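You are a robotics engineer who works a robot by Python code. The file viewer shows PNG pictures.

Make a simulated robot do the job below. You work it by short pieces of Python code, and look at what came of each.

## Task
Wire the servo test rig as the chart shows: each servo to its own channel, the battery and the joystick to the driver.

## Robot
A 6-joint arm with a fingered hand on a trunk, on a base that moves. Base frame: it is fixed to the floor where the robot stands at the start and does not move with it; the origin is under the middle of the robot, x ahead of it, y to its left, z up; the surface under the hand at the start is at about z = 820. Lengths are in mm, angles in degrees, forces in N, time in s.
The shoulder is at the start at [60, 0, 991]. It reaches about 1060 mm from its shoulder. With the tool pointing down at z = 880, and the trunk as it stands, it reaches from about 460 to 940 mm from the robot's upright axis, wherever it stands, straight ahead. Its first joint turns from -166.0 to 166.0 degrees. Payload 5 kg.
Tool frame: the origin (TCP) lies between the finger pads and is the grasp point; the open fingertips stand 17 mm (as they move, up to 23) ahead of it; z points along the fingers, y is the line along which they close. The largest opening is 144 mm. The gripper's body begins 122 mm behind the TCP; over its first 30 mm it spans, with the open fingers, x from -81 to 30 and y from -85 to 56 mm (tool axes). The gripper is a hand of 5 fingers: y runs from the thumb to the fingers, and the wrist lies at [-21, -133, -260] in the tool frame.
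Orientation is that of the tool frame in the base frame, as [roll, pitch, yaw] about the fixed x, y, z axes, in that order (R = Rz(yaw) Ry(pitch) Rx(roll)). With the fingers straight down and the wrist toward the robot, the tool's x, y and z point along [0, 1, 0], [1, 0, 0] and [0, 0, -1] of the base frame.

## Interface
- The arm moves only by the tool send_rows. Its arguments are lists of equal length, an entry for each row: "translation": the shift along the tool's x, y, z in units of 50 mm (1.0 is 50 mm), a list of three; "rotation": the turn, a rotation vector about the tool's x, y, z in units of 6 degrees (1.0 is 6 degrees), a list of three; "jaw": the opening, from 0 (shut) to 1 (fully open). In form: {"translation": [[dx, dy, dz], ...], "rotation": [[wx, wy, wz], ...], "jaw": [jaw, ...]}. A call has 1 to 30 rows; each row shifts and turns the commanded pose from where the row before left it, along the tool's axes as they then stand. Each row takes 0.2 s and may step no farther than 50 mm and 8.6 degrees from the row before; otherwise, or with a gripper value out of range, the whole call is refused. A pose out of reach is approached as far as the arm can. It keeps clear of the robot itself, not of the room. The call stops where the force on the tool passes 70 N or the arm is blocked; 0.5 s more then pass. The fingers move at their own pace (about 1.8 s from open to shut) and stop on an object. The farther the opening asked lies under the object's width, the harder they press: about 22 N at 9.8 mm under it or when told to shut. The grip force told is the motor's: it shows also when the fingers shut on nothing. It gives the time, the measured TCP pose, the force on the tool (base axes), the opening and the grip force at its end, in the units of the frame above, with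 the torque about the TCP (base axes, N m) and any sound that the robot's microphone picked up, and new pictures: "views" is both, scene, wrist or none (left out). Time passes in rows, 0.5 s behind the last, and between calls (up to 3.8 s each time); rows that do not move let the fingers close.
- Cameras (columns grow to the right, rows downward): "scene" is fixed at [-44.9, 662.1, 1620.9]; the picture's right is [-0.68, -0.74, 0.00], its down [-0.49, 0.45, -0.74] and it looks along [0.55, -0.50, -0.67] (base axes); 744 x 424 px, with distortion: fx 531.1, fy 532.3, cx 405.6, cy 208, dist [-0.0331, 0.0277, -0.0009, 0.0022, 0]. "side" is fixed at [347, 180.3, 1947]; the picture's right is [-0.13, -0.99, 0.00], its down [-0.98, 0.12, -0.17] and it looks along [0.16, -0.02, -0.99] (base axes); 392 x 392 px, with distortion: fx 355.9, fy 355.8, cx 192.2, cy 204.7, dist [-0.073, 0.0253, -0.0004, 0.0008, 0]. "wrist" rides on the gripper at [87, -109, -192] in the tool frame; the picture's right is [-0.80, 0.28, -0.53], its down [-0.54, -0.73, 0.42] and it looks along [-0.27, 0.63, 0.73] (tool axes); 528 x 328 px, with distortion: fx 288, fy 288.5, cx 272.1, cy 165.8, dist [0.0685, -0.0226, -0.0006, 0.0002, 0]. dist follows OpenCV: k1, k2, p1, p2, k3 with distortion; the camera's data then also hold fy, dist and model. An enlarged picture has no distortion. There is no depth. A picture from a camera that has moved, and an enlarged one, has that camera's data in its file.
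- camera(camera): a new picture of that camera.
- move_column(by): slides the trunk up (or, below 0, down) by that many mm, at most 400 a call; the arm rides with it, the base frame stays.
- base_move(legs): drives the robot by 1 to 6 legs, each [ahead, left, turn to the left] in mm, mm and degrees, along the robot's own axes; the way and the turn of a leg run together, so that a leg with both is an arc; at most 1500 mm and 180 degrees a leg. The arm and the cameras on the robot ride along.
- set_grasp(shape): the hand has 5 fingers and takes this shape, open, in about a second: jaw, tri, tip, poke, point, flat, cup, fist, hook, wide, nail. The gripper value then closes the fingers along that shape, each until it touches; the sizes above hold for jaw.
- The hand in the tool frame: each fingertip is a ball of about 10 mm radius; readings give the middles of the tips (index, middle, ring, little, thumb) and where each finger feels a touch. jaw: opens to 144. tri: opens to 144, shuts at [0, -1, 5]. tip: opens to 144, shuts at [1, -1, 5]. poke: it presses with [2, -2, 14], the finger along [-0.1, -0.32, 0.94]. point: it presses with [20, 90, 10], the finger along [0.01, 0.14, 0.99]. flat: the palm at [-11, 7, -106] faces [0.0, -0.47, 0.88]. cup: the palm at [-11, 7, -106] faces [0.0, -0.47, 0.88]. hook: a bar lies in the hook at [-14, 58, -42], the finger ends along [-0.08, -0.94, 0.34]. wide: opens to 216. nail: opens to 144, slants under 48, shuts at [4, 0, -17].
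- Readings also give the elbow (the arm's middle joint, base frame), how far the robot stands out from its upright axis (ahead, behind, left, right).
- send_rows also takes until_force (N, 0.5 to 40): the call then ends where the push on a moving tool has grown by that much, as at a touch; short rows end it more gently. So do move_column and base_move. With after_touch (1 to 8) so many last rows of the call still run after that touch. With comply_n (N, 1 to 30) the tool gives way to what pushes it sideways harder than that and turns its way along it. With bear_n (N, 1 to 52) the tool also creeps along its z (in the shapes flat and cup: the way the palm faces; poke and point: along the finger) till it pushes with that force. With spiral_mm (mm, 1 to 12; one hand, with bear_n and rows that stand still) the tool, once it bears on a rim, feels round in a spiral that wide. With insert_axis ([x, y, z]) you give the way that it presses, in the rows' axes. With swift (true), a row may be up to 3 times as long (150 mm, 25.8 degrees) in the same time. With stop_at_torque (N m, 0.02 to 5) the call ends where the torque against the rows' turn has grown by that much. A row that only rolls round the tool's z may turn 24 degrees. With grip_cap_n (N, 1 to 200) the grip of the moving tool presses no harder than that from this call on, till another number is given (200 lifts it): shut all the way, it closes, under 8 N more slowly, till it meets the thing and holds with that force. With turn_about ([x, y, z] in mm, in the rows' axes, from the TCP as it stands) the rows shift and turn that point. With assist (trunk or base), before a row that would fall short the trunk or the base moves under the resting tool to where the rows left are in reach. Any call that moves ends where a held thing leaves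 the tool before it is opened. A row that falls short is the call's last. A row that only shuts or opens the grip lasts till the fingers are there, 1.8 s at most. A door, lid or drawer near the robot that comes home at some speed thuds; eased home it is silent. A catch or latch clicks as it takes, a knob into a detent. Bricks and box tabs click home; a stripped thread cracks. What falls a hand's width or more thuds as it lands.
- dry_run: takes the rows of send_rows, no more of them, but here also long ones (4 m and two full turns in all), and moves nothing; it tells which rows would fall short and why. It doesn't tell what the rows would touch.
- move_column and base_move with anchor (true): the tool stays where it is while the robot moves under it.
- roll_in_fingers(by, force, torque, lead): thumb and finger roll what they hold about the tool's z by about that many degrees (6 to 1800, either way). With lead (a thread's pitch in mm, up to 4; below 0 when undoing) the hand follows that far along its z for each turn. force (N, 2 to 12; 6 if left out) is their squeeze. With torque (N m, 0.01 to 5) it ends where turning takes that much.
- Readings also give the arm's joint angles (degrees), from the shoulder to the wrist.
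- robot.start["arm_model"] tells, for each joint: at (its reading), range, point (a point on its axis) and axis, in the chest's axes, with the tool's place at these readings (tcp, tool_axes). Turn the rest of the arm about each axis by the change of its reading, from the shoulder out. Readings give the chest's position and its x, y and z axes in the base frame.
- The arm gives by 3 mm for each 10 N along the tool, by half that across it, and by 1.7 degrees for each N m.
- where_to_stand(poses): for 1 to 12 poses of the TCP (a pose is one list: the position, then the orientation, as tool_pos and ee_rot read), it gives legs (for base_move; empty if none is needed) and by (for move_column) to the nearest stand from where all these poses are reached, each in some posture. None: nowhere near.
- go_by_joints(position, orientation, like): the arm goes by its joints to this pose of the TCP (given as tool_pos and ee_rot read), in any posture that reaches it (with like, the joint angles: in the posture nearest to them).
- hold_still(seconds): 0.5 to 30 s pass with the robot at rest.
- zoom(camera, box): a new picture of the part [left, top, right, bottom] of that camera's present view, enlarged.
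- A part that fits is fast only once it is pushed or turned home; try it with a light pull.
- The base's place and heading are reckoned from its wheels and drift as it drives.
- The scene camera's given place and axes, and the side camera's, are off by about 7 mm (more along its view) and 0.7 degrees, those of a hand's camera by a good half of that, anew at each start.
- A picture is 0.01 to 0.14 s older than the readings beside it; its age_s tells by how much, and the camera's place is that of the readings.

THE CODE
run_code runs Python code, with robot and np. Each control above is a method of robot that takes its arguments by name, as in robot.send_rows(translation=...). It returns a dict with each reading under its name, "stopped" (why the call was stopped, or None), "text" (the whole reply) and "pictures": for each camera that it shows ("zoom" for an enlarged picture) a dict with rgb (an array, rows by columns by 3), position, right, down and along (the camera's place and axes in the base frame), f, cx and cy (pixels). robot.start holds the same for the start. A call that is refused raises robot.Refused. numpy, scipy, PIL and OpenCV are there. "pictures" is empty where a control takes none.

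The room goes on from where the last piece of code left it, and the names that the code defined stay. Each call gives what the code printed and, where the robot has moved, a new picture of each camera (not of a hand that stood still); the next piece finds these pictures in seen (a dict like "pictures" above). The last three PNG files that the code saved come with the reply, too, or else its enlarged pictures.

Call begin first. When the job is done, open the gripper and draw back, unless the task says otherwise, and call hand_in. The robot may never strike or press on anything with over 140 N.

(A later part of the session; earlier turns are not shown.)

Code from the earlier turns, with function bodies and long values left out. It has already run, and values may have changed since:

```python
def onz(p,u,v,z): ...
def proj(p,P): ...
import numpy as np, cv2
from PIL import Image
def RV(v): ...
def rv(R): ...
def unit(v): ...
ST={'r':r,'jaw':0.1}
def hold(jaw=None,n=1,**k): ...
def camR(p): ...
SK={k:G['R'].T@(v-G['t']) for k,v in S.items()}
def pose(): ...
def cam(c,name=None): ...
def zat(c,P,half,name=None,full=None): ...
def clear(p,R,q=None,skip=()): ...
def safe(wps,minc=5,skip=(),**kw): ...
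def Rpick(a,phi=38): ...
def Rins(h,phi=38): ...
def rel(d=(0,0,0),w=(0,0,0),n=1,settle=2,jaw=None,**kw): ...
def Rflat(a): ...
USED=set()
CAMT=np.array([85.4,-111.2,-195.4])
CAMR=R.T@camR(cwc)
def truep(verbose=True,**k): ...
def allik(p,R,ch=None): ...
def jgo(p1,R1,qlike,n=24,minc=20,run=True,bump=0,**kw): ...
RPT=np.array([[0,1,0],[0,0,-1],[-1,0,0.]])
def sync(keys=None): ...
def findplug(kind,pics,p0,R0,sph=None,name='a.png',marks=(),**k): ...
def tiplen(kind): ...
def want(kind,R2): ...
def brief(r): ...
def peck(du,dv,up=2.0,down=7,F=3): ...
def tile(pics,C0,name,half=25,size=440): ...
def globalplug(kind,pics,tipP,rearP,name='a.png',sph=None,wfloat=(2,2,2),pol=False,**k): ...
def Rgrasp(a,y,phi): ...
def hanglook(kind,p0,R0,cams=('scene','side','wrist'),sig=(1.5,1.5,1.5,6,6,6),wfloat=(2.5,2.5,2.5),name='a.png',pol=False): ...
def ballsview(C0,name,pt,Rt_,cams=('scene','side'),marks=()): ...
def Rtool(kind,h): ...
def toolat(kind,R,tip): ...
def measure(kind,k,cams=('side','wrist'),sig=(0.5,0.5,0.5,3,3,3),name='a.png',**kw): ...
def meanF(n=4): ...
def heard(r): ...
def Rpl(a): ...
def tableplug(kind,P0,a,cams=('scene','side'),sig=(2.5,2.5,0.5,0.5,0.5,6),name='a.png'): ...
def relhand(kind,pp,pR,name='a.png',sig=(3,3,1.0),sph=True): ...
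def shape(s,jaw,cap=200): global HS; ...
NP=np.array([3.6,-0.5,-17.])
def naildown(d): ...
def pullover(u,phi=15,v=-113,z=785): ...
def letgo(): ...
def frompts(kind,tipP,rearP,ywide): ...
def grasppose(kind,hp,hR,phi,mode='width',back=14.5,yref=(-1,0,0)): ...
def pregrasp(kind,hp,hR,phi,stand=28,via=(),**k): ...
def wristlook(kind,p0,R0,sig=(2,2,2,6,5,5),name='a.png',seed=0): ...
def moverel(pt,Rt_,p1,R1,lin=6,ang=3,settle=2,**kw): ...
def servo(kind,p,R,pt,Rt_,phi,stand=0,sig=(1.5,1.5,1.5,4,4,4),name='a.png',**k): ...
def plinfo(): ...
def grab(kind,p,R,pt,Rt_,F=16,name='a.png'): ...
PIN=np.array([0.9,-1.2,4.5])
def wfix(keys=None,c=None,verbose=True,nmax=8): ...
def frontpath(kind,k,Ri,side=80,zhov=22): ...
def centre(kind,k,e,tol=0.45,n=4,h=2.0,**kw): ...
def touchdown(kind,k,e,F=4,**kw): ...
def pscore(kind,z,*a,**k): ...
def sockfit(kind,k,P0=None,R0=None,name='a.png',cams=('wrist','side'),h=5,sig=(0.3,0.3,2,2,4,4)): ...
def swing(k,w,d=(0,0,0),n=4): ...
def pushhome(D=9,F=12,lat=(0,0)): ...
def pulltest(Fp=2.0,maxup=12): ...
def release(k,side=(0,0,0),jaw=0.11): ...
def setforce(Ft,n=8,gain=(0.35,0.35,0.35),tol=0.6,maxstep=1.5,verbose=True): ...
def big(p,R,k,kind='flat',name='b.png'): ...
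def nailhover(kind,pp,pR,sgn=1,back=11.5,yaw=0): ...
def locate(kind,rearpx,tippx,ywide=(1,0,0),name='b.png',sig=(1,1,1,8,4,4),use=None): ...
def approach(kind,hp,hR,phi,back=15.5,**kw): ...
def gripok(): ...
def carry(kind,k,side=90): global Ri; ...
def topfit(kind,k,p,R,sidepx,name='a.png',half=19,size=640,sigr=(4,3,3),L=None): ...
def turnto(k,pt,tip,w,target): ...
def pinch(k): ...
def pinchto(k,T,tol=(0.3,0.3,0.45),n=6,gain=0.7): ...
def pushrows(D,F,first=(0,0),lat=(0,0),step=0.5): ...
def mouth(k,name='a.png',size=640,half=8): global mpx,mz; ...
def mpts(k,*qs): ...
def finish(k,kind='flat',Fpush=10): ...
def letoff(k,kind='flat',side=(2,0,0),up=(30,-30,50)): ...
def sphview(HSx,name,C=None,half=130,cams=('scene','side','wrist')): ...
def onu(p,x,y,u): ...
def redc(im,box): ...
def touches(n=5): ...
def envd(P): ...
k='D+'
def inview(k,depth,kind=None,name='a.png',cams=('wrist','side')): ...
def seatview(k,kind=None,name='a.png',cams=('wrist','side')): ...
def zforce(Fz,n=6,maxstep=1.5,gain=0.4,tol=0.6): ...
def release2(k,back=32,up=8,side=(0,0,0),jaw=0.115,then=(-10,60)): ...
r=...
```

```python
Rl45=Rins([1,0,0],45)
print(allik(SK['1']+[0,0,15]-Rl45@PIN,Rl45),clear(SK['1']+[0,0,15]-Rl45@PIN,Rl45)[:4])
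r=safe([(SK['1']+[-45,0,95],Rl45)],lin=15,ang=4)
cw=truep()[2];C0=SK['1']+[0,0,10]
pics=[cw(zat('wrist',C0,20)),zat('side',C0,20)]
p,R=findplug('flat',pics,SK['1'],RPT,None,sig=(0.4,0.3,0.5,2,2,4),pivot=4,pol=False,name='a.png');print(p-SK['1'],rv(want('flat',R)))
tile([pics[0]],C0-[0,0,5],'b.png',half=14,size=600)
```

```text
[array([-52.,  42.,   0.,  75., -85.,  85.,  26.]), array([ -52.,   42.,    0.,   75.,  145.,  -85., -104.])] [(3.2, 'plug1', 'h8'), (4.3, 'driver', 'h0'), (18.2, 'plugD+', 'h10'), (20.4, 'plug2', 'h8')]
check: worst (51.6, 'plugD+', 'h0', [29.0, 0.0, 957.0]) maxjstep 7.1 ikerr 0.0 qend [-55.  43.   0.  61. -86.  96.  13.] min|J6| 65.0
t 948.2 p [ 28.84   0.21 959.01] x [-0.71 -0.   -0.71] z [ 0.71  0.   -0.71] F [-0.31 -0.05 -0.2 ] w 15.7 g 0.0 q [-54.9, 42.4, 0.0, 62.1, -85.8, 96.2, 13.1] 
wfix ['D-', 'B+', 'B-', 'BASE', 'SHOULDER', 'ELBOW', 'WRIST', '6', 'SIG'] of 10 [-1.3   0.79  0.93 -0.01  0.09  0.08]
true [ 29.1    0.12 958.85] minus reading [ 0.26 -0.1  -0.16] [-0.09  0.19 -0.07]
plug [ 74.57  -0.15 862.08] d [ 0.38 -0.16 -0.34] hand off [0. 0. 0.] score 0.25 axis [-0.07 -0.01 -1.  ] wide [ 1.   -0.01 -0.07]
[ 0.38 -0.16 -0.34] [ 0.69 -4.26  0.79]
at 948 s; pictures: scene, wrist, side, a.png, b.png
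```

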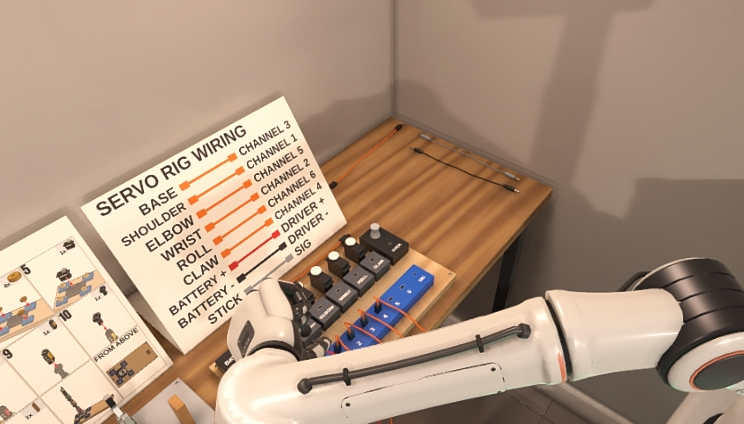

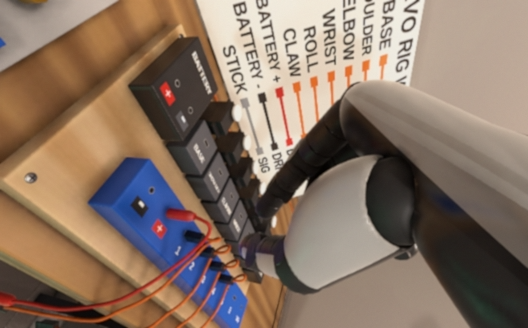

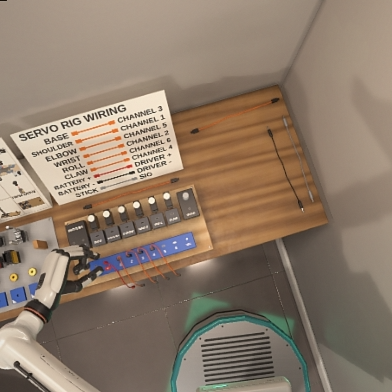

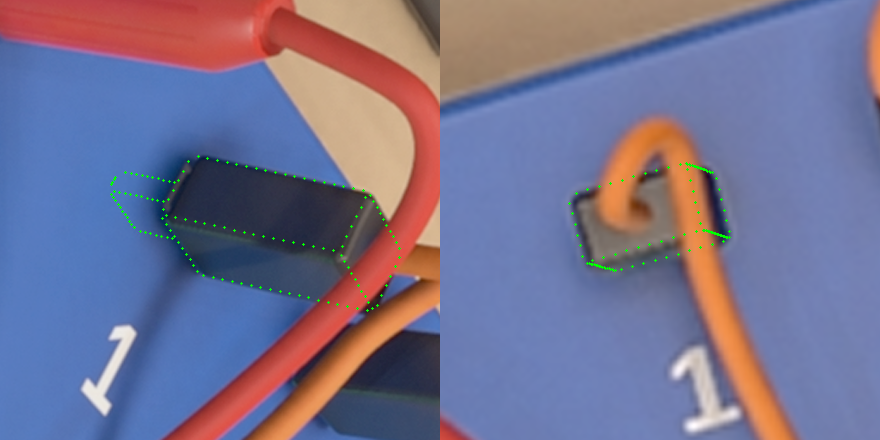

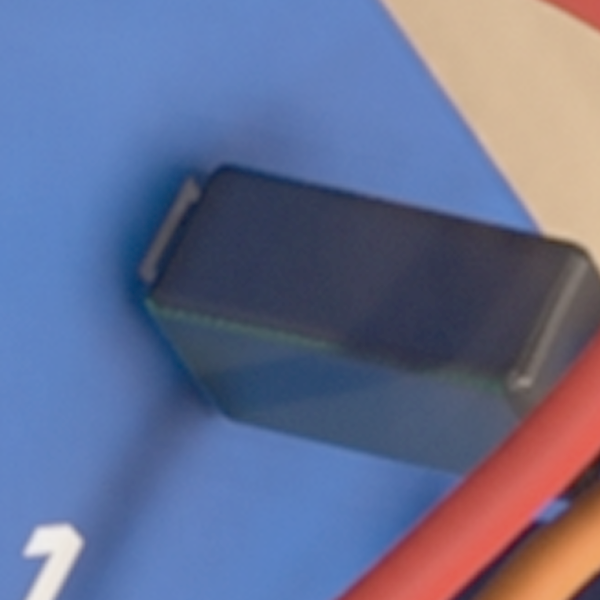

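```python
k='1';T=np.array([1.8,-1.6,15.8])
c=pinch(k);print(c)
z_=Rl45[:,2];rel(T-c-22*z_+[0,0,10],n=5)
c=pinch(k);print(c,meanF())
r=rel(T-c,n=12,settle=0,until_force=3);brief(r)
c=pinchto(k,T,n=2,tol=(0.8,0.8,0.8));print(meanF())
seatview(k,name='a.png');zat('side',SK[k]+[0,-20,0],60,'b.png')
```

```text
[-42.56  -1.1   92.6 ]
[-14.86  -2.25  41.93] [ 0.13 -0.36  0.05]
z 880.5 p [73.54 -1.22] F [-0.84 -0.16  0.8 ] w 15.5 g 0.1 touch None | None | []
pinchto [[1.65, -1.6, 14.06], [1.05, -1.43, 15.44]]
[ 0.09 -0.2   0.19]
at 957 s; pictures: scene, wrist, side, a.png, b.png
```

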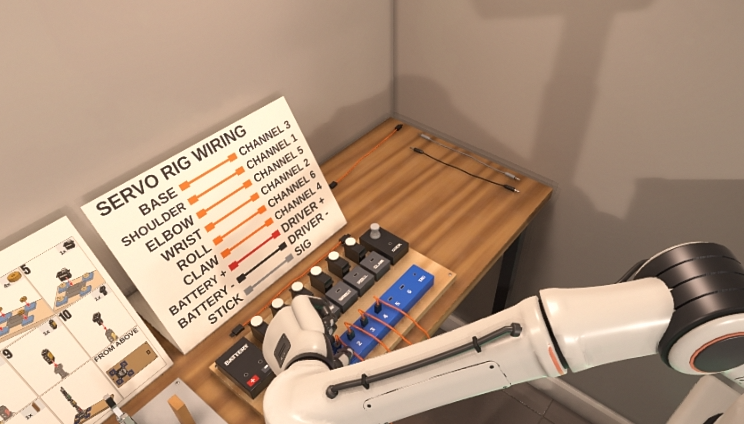

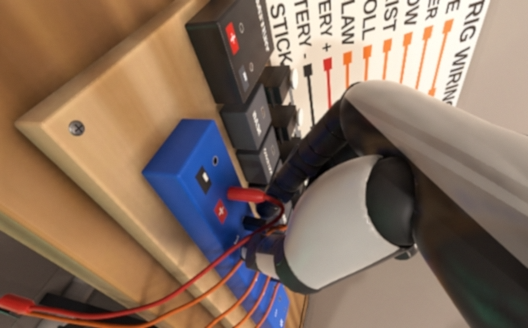

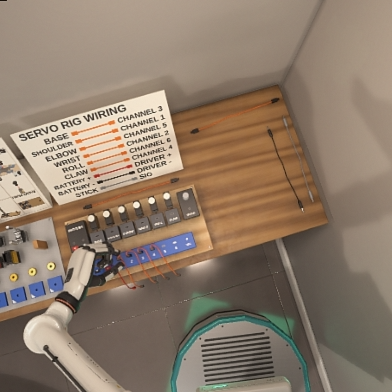

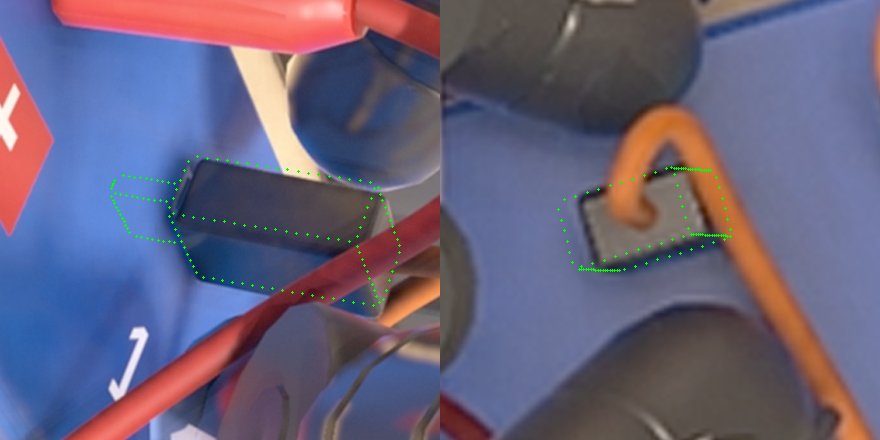

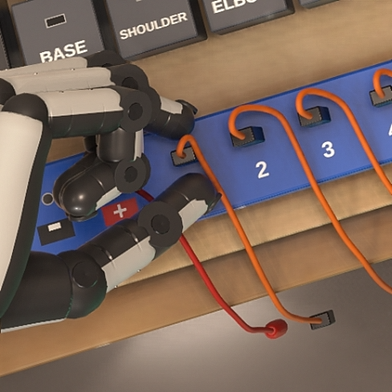

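```python
hold(0.0,n=4,grip_cap_n=5);hold(n=2,grip_cap_n=15);touches(2);print(meanF())
zforce(6,maxstep=2,n=3,tol=1.2)
swing(k,[0,-4,0]);print(heard(ST['r']),meanF());zforce(10,maxstep=2,n=3,tol=1)
seatview(k,name='b.png')
zforce(0,maxstep=2.5,n=4,tol=1);F=zforce(-3.5,maxstep=0.9);seatview(k,name='a.png')
```

```text
touch idx [1.   3.5  6.75] thumb [ 0.2  -4.1   4.95] centres [ 1.5 10.8  7.5] [  0.3 -12.6   5.7] mid [ 0.6  -0.3   5.85]
[-0.87  1.57  1.05]
zforce 6 [[-0.6, 1.4, 1.2], [-1.4, 2.7, 4.2], [-1.6, 2.7, 4.1]] []
[] [0.06 2.36 5.49]
zforce 10 [[0.6, 1.8, 5.4], [-0.5, 2.6, 8.8], [-0.8, 2.6, 8.4]] []
zforce 0 [[0.7, 2.0, 9.6], [-0.0, 2.2, 4.1], [-0.0, 2.4, 1.8], [-0.3, 2.8, -0.3]] []
zforce -3.5 [[-0.9, 2.7, -0.1], [-1.2, 2.8, 0.3], [-0.7, 2.6, 0.0], [-0.4, 2.3, 0.2], [-0.8, 3.0, -1.9], [-1.0, 3.1, -1.9]] []
at 982 s; pictures: scene, wrist, side, b.png, a.png
```

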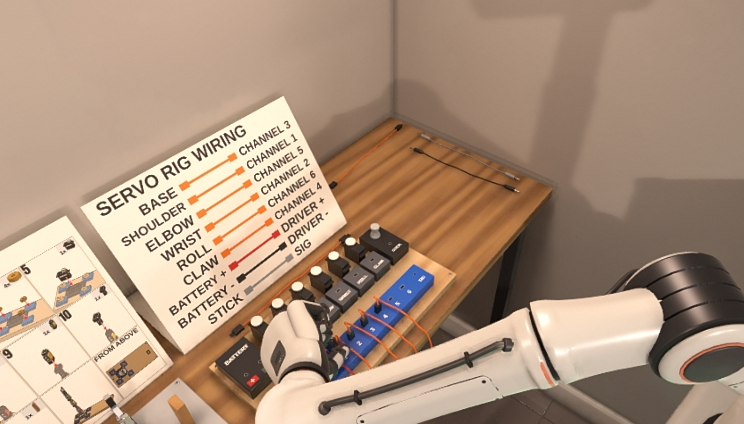

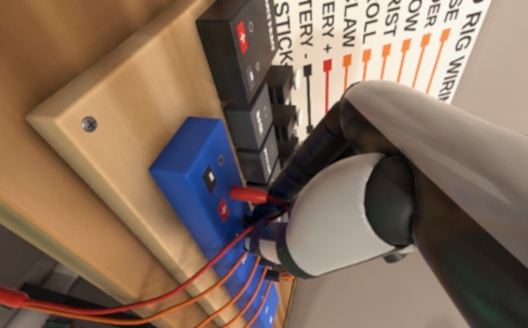

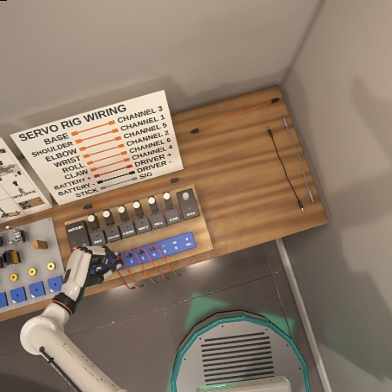

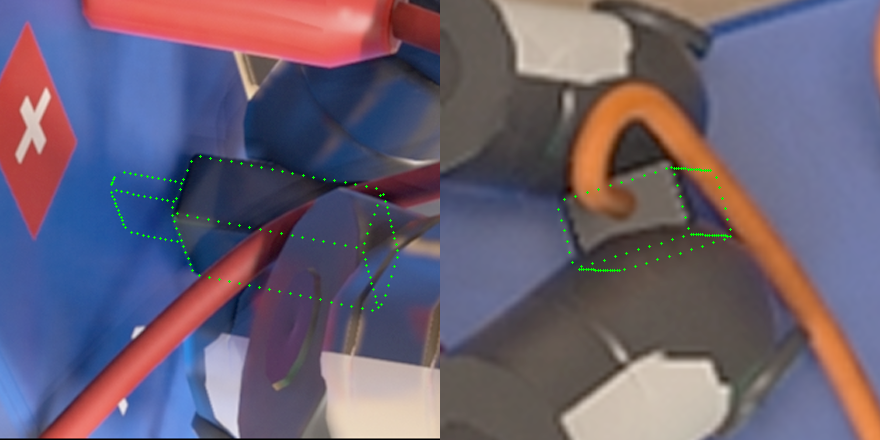

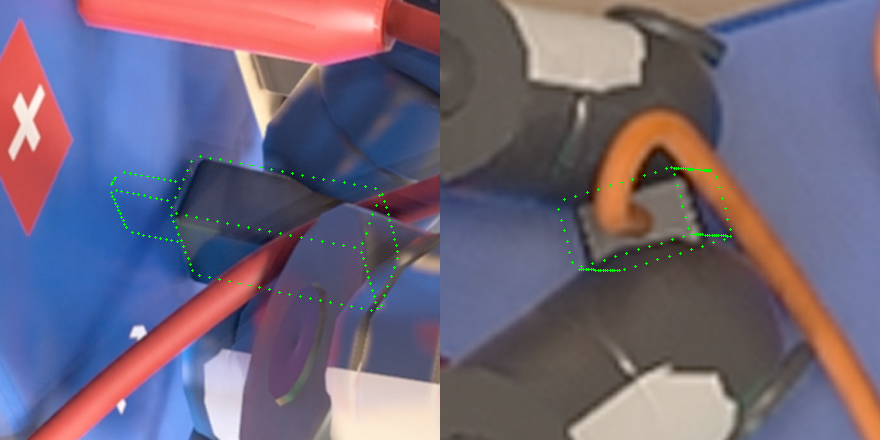

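```python
touches(2)
setforce([0,0,-3.0],maxstep=0.9,n=4);seatview(k,name='c.png');print(pinch(k))
setforce([0,0,11],maxstep=2.2,n=7);seatview(k,name='b.png');print(pinch(k));touches(2)
setforce([0,0,0],gain=(0.3,0.3,0.4),maxstep=2.2,n=6,tol=0.8);F,H=setforce([0,0,-3.5],maxstep=0.9,n=6);seatview(k,name='a.png');print(pinch(k))
```

```text
touch idx [2.6  3.85 7.15] thumb [ 0.05 -3.6   4.75] centres [ 0.5 10.3  6.7] [ -0.3 -12.2   5.5] mid [1.32 0.12 5.95]
setforce [0, 0, -3.0] [[-0.7, 3.2, -1.5], [0.2, -1.0, -7.2], [0.4, -0.1, -4.5], [0.5, -0.9, -3.4]] []
[-0.27 -0.86 18.  ]
setforce [0, 0, 11] [[-0.6, 0.9, -3.2], [0.6, 1.0, 2.7], [0.4, 1.3, 5.5], [0.3, 1.5, 7.3], [0.0, 0.5, 7.7], [-0.4, -0.0, 8.4], [0.4, 0.0, 10.0]] []
[-1.81  1.18 13.42]
touch idx [0.3 4.5 6. ] thumb [-2.55 -2.85  5.15] centres [ 2.2 11.3  7.4] [ -2.5 -11.5   4. ] mid [-1.12  0.82  5.58]
setforce [0, 0, 0] [[-0.3, -0.9, 11.3], [-0.6, -0.8, 7.0], [-0.5, 1.3, 3.7], [-0.6, 1.8, 1.5], [0.2, 0.6, 1.3], [0.2, 0.6, 1.2]] []
setforce [0, 0, -3.5] [[-0.7, -1.3, 0.5], [-0.8, 0.2, -3.5], [0.4, -1.0, -5.2], [0.1, -1.5, -4.0], [-0.5, 0.3, -3.5]] []
[-0.68  0.38 15.16]
at 1016 s; pictures: scene, wrist, side, c.png, b.png, a.png
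```

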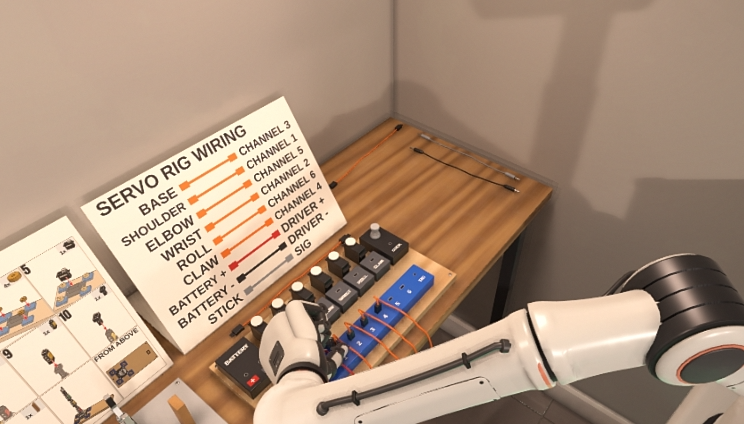

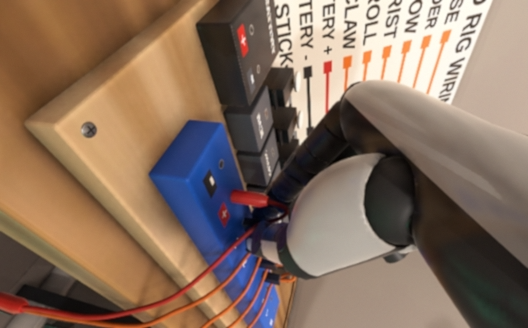

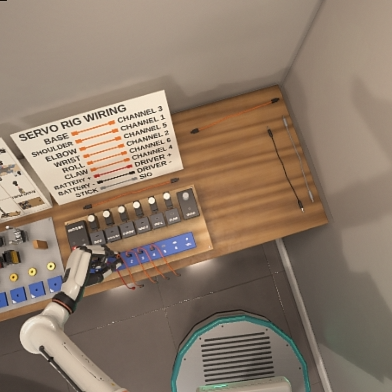

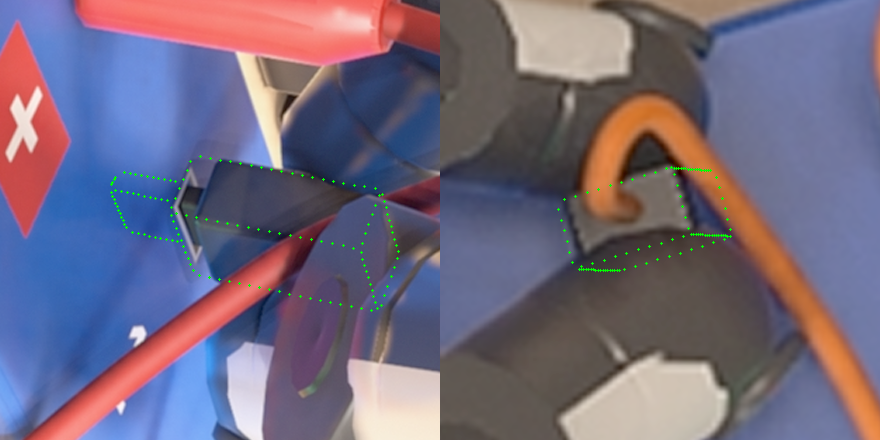

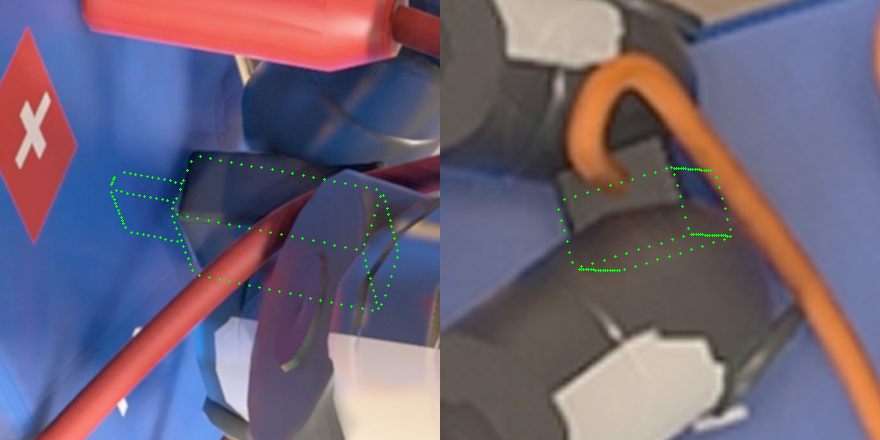

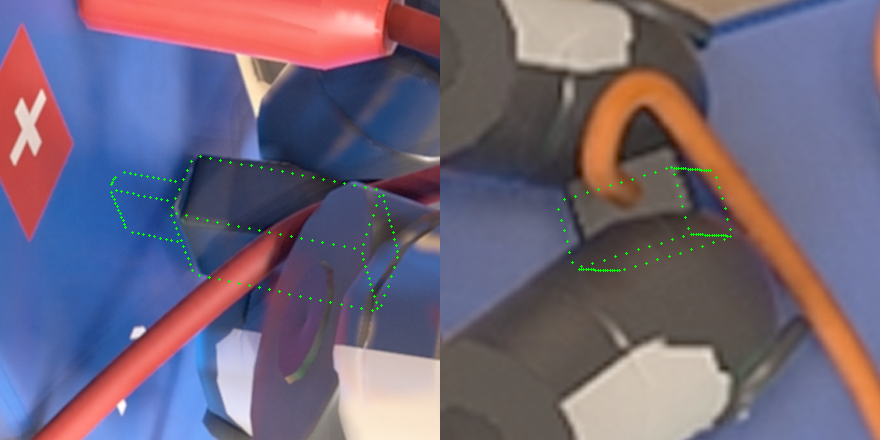

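```python
def steplog(k,dz,n,xy,lim=12,gain=0.5):
    out=[]
    for i in range(n):
        c=pinch(k);e=np.array(xy)-c[:2]
        r=rel([*(np.clip(e*gain,-0.6,0.6)),dz],settle=0);h=heard(r);F=meanF(3);h+=heard(ST['r'])
        print('  z',round(pinch(k)[2],2),'xy',c[:2].round(1),'F',F.round(1),h);out.append((F,h))
        if abs(F[2])>lim or h: break
    return out
o=steplog(k,0.8,7,(-0.5,-0.9))
inview(k,4.5,name='a.png')
```

```text
z 15.62 xy [-0.7  0.4] F [-0.1  1.3 -5.4] []
  z 16.03 xy [-0.7 -0.4] F [-0.4  0.5 -6.4] []
  z 16.05 xy [-0.1 -0.4] F [-1.4  1.1 -6.4] []
  z 17.2 xy [-0.1 -0.4] F [-0.4  1.  -7.2] []
  z 18.28 xy [-0.6 -0.5] F [ 0.5  0.8 -7.2] []
  z 21.26 xy [-1.  -0.6] F [0.2 2.  1.8] ['heard: pop']
pinch rel socket [-1.52 -0.45 21.26] n 8
at 1025 s; pictures: scene, wrist, side, a.png
```

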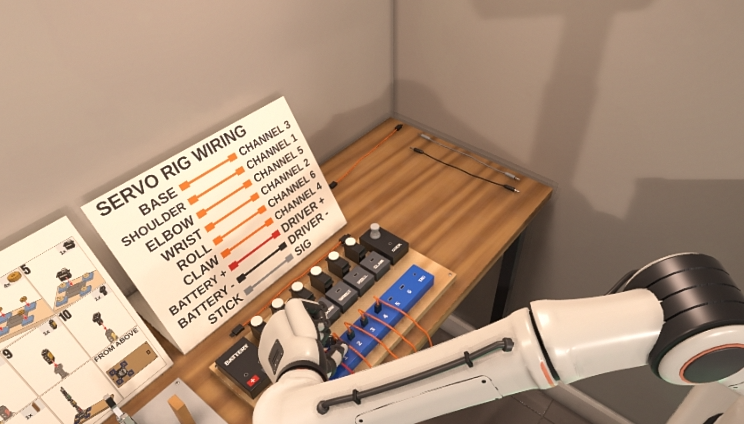

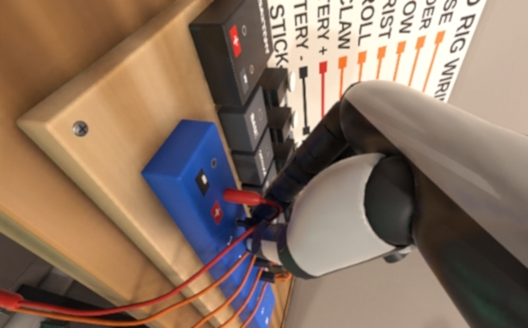

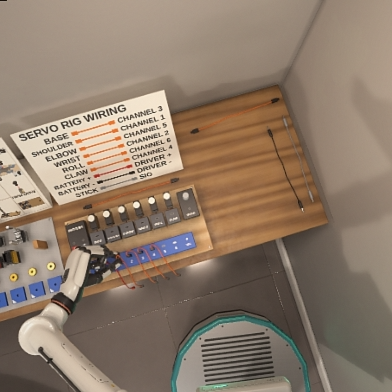

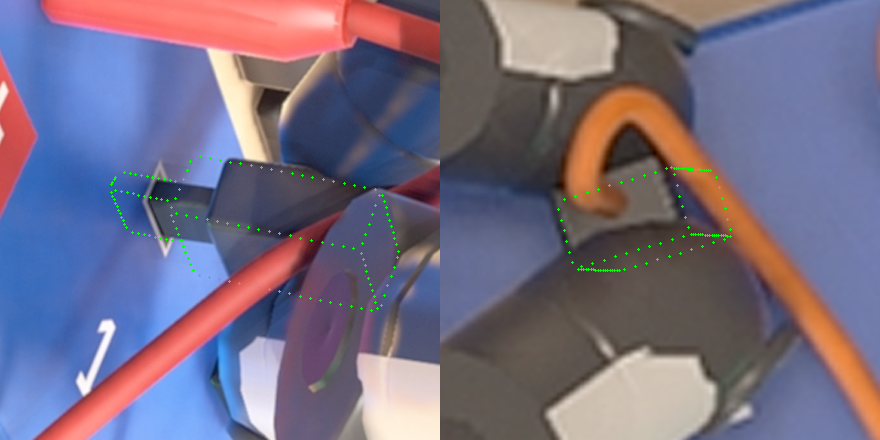

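```python
o=steplog(k,-1.0,14,(-0.2,-1.2),lim=13,gain=0.6)
inview(k,7.8,name='a.png')
```

```text
z 21.29 xy [-1.5 -0.4] F [-0.1  2.9  1.4] []
  z 20.86 xy [-0.8 -1.2] F [-0.8  3.2  3.6] []
  z 20.16 xy [-0.5 -1.4] F [-0.6  3.5  5.2] []
  z 19.41 xy [-0.3 -1.5] F [-1.   3.7  5.7] []
  z 19.26 xy [-0.4 -1.3] F [-0.5  4.1  6.2] []
  z 18.39 xy [-0.4 -1.3] F [-0.5  2.9  7.5] []
  z 18.02 xy [-0.8 -0.9] F [-0.   3.2  8.3] []
  z 17.89 xy [-0.8 -0.9] F [-0.1  3.2  8.5] []
  z 15.96 xy [-0.9 -1. ] F [-1.2  3.3  8.8] []
  z 14.28 xy [-0.4 -0.9] F [-1.2  4.1  7.4] ['heard: snap']
pinch rel socket [-0.13 -1.46 14.28] n 8
at 1039 s; pictures: scene, wrist, side, a.png
```

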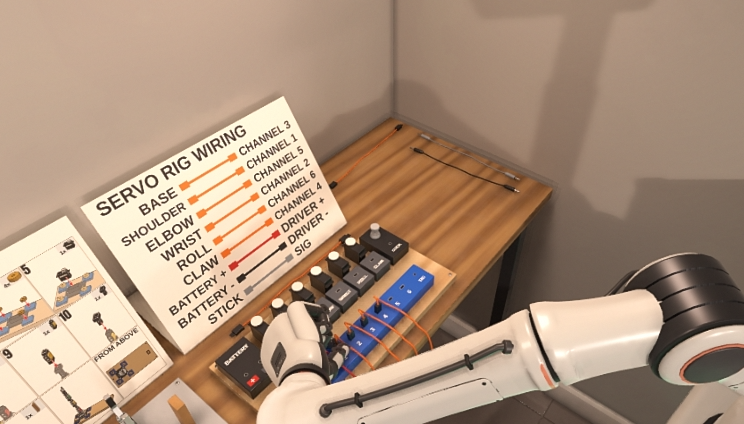

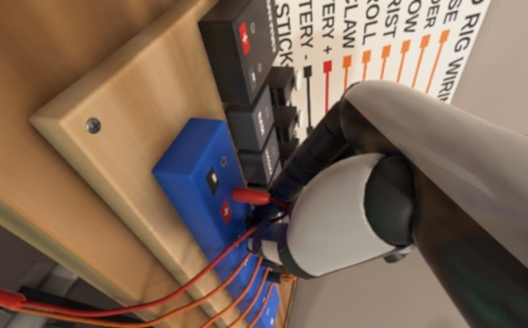

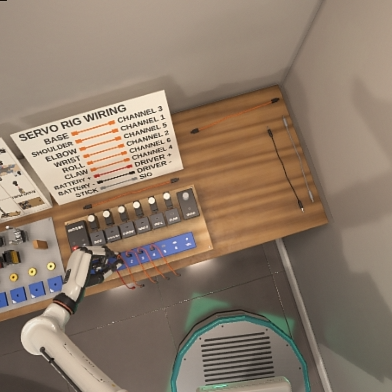

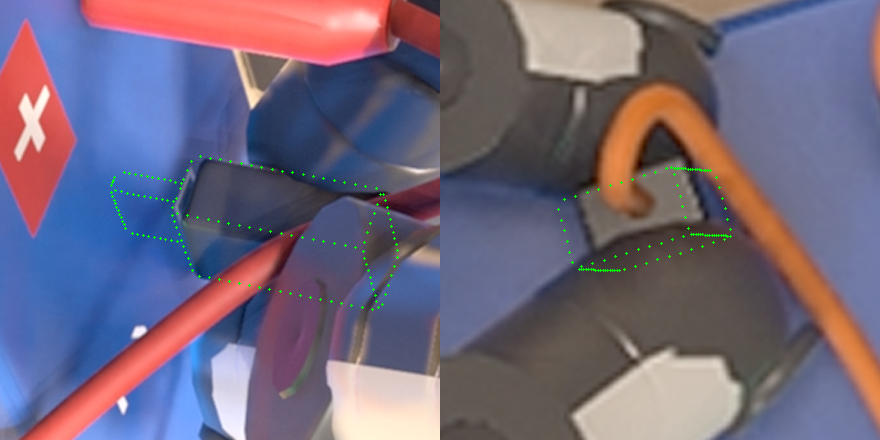

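```python
rel([-1.5,0.3,-1.2],n=3);F=zforce(11,n=3,tol=1);seatview(k,name='b.png');print(pinch(k))
zforce(0,maxstep=2.0,n=6,tol=1);F=zforce(-2.8,maxstep=0.6,n=7,tol=0.8);seatview(k,name='c.png')
zforce(6,maxstep=2,n=4,tol=1.5)
r=hold(0.11,n=1);p,R=pose()
r=rel(-25*R[:,2]+[0,0,10],n=8,settle=0,until_force=3.5);brief(r)
if not r['stopped']: r=rel(-20*R[:,2]+[0,0,50],n=8,settle=0,until_force=3.5);brief(r)
seatview(k,name='a.png')
```

```text
zforce 11 [[-0.2, 2.2, 8.0], [-0.2, 2.6, 9.4], [-1.3, 2.3, 9.0]] []
[-1.13 -0.57 13.07]
zforce 0 [[-0.6, 2.4, 12.8], [-1.3, 1.8, 9.4], [-1.9, 1.7, 6.0], [-2.6, 2.2, 1.9], [-3.3, 2.6, 0.8]] []
zforce -2.8 [[-3.1, 2.7, 0.7], [-2.6, 3.5, -1.1], [-2.5, 2.7, -3.2]] []
zforce 6 [[-2.4, 2.6, -3.2], [-1.2, 2.4, 2.2], [-0.8, 2.3, 4.4], [-0.4, 3.3, 7.0]] []
z 902.9 p [54.24 -0.77] F [ 0.75 -0.33  0.3 ] w 17.5 g 0.1 touch None | None | []
z 965.5 p [37.09 -1.4 ] F [ 0.3  -0.05  1.3 ] w 17.4 g 0.1 touch None | None | []
at 1063 s; pictures: scene, wrist, side, b.png, c.png, a.png
```

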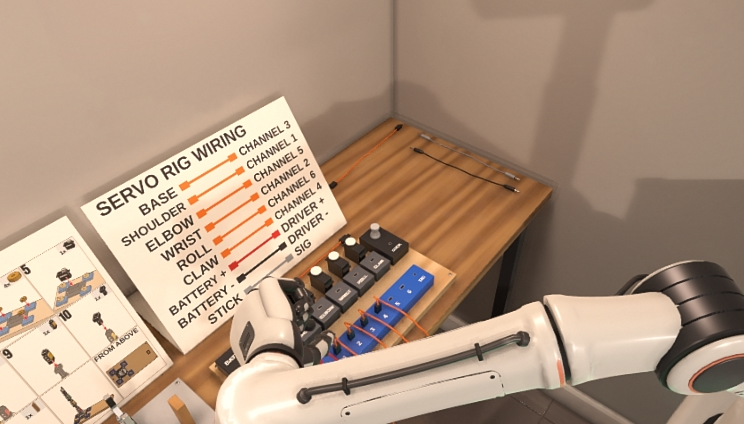

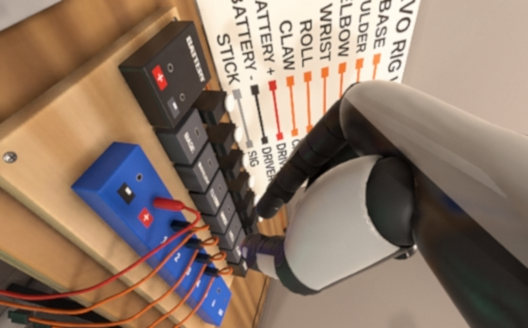

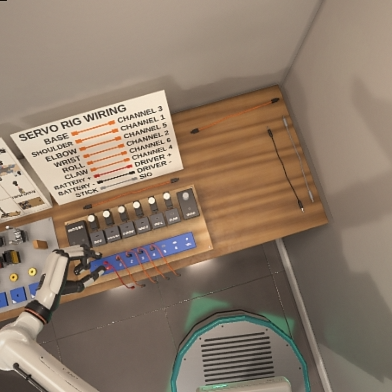

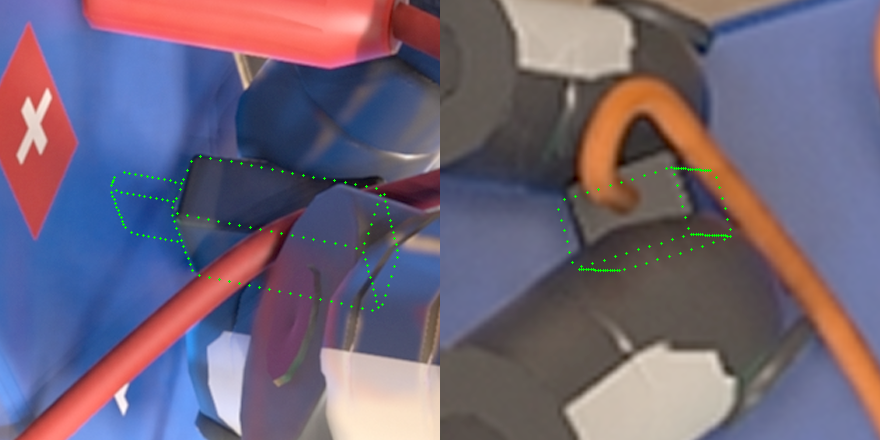

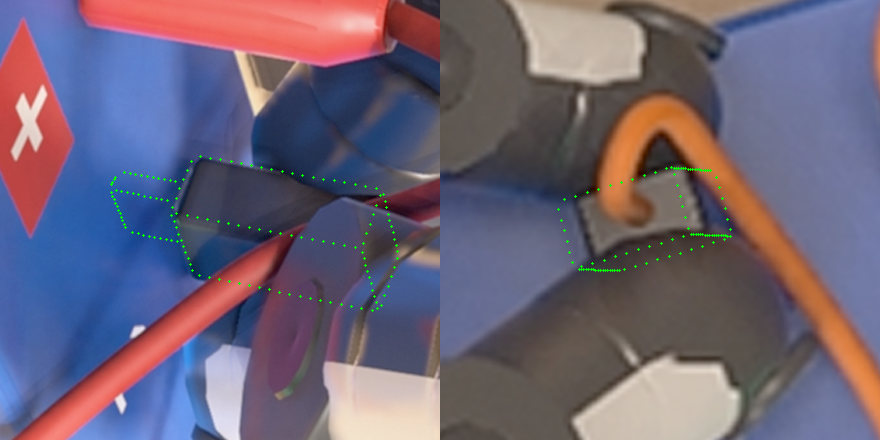

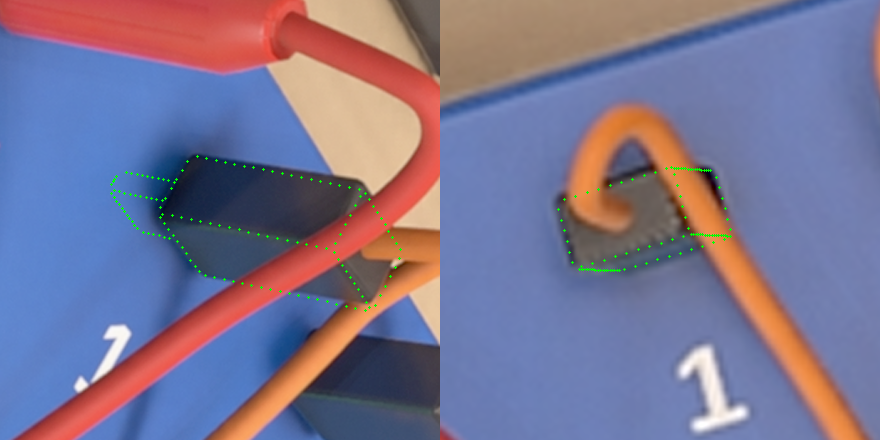

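```python
Rl=Rpick([0,1,0],0)
r=safe([(pose()[0]+[20,-20,70],pose()[1])])
pp,pR=tableplug('round',[670.5,-9.5],[0.07,-1],name='b.png',sig=(2.5,2.5,0.5,0,3,6),cams=('side',))
r=jgo(np.array([600,0,980.]),Rl,[2,30,0,80,-63,80,70])
if isinstance(r,dict) and not r['stopped']:
    shape('nail',0.135)
    pp[2]=824.3;pR=Rflat(pR[:,0]*[1,1,0])
    d=nailhover('round',pp,pR,sgn=-1,back=10.5)
    zat('side',pp+[10,10,10],70,'c.png')
```

```text
check: worst (76.8, 'plugD+', 'h0', [42.0, -6.0, 983.0]) maxjstep 2.0 ikerr 0.0 qend [-55.  35.   0.  65. -90. 102.   5.] min|J6| 99.0
t 1064.3 p [  57.48  -22.83 1038.51] x [-0.66 -0.   -0.75] z [ 0.75  0.01 -0.66] F [-0.18  1.35 -0.8 ] w 17.4 g 0.0 q [-55.4, 35.1, 0.0, 64.4, -90.4, 102.3, 4.3] 
plug [670.39 -10.   823.34] d [-0.11 -0.5  -0.46] hand off [0. 0. 0.] score 0.48 axis [ 0.1  -0.99 -0.04] wide [1.  0.1 0. ]
q1 [  2.  27.   0.  75. -63.  87.  62.] 0.0
clear (98.0, 'wallR', 'h7') J2min 22.0 J4max 82.0 min tool z-down 0.68
every row is in reach
t 1069.8 p [596.87  -1.33 980.81] x [0. 1. 0.] z [-0.  0. -1.] F [-1.25 -0.19  0.2 ] w 17.4 g 0.1 q [2.3, 26.2, 0.0, 76.0, -63.1, 86.8, 62.5] 
check: worst (7.8, 'table', 'h10', [670.0, -3.0, 824.0]) maxjstep 3.7 ikerr 0.0 qend [  9.  35.   0.  86. -60.  60.  75.] min|J6| 60.0
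t 1077.8 p [673.57  -3.66 822.11] x [-0.09  1.   -0.  ] z [ 0.01 -0.   -1.  ] F [ 0.26 -0.25  0.6 ] w 20.0 g 0.0 q [9.4, 35.0, 0.0, 85.5, -61.1, 60.4, 75.5] 
plug [667.99  -5.5  823.73] d [-2.4   4.5  -0.57] hand off [0. 0. 0.] score 0.16 axis [ 0.09 -1.   -0.  ] wide [ 1.    0.09 -0.  ]
true tool [675.59  -8.6  820.69] minus reading [ 2.02 -4.94 -1.42]
to go [-5.38  5.51 -5.89]
at 1078 s; pictures: scene, wrist, side, b.png, a.png, c.png
```

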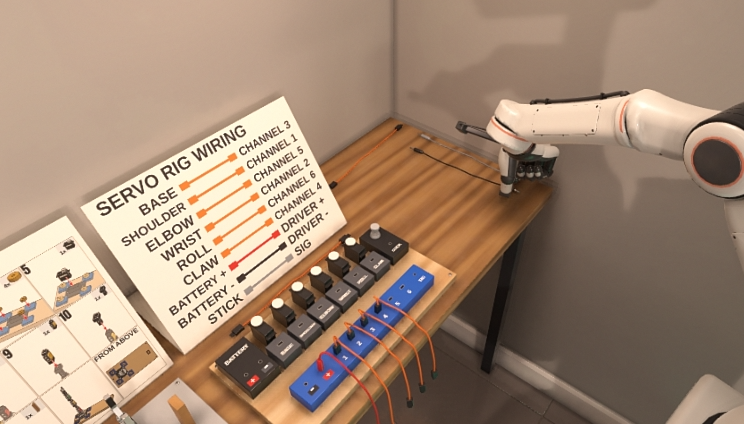

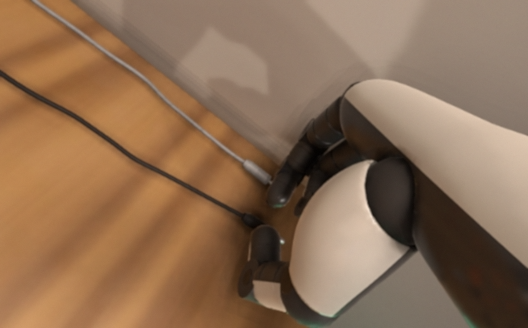

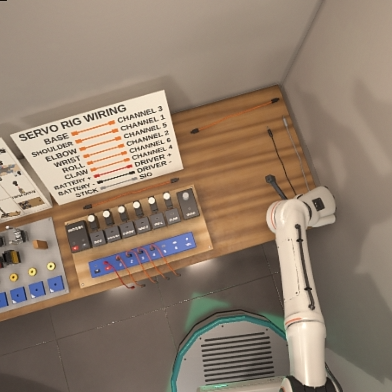

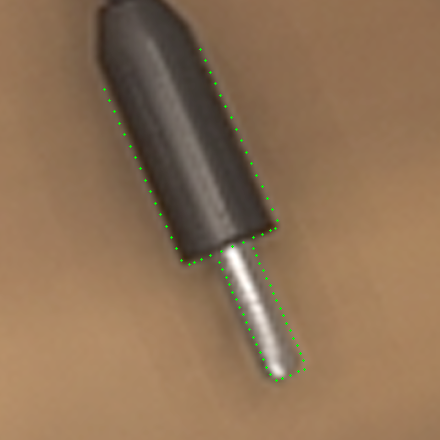

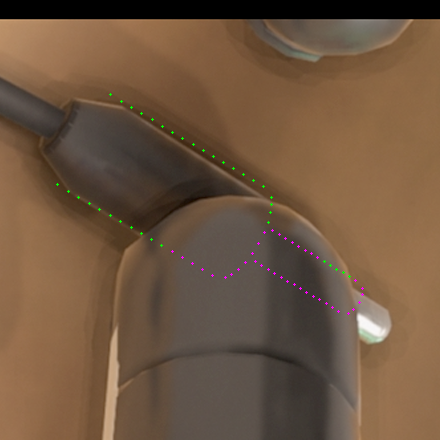

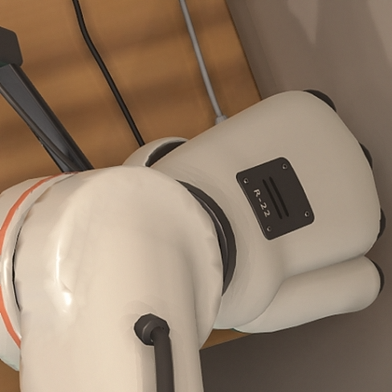

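```python
c=cam('wrist');Rt_=camR(c)@CAMR.T;pt=c['position']-Rt_@CAMT
z=zat('wrist',pp,22,full=c);pxf=tile([z],pp,'b.png',half=25,size=600)
im=np.array(Image.open('b.png'));kk=600/(50*z['f']/((pp-z['position'])@z['along']))
for t in (-26.5,0,14):
    q=(proj(z,pp+t*pR[:,0])[0]-proj(z,pp)[0])*kk+300;cv2.drawMarker(im,(int(q[0]),int(q[1])),(0,255,0),cv2.MARKER_CROSS,10,1)
Image.fromarray(im).save('b.png');print(pt,pose()[0])
```

```text
[672.81  -4.53 818.13] [673.57  -3.66 822.11]
at 1078 s; pictures: b.png
```

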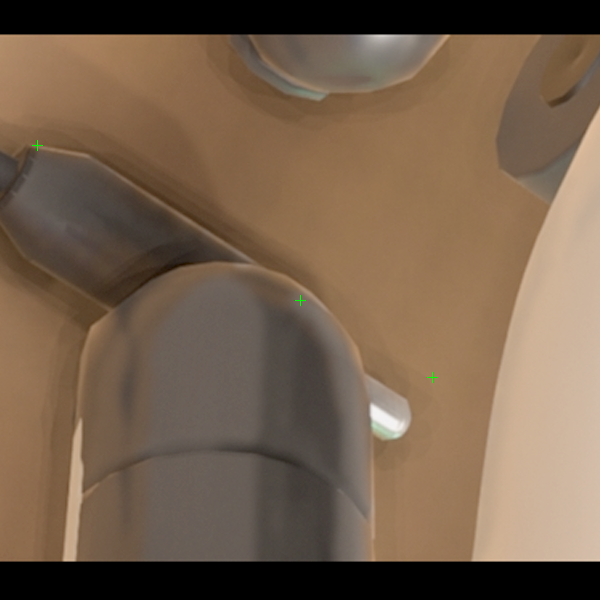

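```python
dz=2.0
a_=onz(*pxf(15,172),824.3-dz)+[0,0,dz];b_=onz(*pxf(400,420),824.3-dz)+[0,0,dz];print(a_,b_,np.linalg.norm(a_-b_))
pin_=b_+(a_-b_)*(24.5/40.5);pin_[2]=831.8;d=pin_-(pt+[0,0,dz]+Rt_@NP);print(d)
r=naildown(d)
zat('wrist',pose()[0]+[0,5,10],35,'b.png')
```

```text
[665.76  16.44 824.3 ] [667.82 -23.51 824.3 ] 40.004914886012195
[-5.37  1.65 -5.33]
z 813.3 p [668.14  -1.01] F [ 0.54 -0.4   0.7 ] w 20.4 g 0.2 touch [[9.2, 13.5, -5.8], None, None, None, None] | stopped in row 11: the force on the tool changed by as much as was asked; the commanded pose now lies on the row's line, as far along as the tool got | []
z 813.5 p [668.03  -1.09] F [ 0.2  -0.03  2.  ] w 2.5 g 5.2 touch [[5.3, 2.9, -11.0], None, None, None, [3.1, -5.8, -12.7]] | None | ['mean force: [0.47, -0.72, 2.94]']
z 827.0 p [669.22  -1.8 ] F [ 0.08 -0.72 -0.2 ] w 1.5 g 5.3 touch [[2.0, 3.1, -10.1], None, None, None, [1.8, -4.9, -10.6]] | None | ['mean force: [0.04, -0.4, 0.2]']
at 1085 s; pictures: scene, wrist, side, b.png
```

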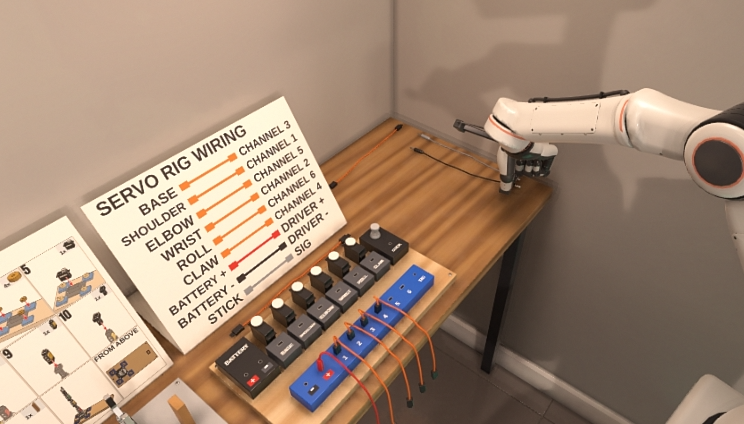

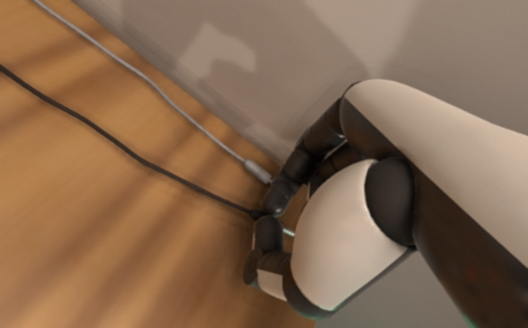

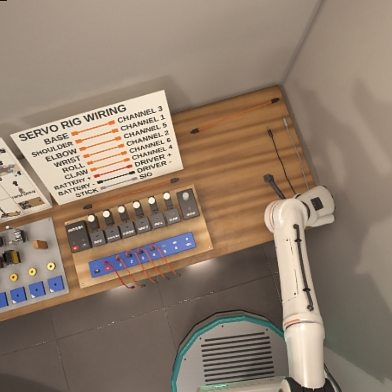

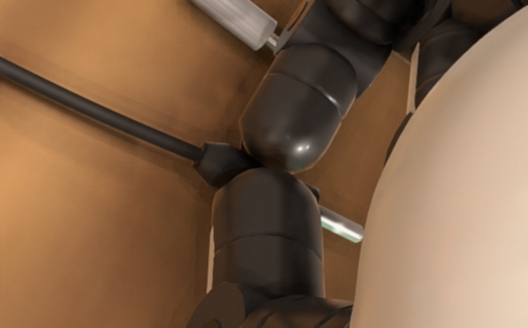

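```python
def pulloverL(u=490):
    p,R=pose();Y=lambda a:RV([0,0,a])@Rl
    r=safe([([p[0]-65,p[1]-3,827],Y(-8)),([u+30,-25,827],Y(-22)),([u+5,-90,825],Y(-12)),([u,-132,820],Y(0)),([u,-130,797],Y(0))],lin=10,ang=4)
    if r is None or r['stopped']: raise Exception('pull')
    zat('wrist',pose()[0]+[0,15,10],55,'b.png')
    hold(0.2,n=3);r=rel([0,0,60],n=6);hold(n=3);return r
pulloverL(490)
C0=np.array([487,-120,785.]);pics=[zat(c,C0,50) for c in('scene','side','wrist')]
pxf=tile(pics,C0,'a.png',half=45)
```

```text
check: worst (9.0, 'table', 'h10', [495.0, -90.0, 825.0]) maxjstep 7.3 ikerr 0.0 qend [ -8.  17.   0. 118. -65.  64. 102.] min|J6| 64.0
t 1092.2 p [ 489.07 -128.41  796.41] x [-0.  1.  0.] z [-0.  0. -1.] F [ 0.31  0.05 -0.6 ] w 2.3 g 4.4 q [-7.7, 16.8, 0.0, 117.7, -64.6, 63.9, 101.9]
at 1098 s; pictures: scene, wrist, side, b.png, a.png
```

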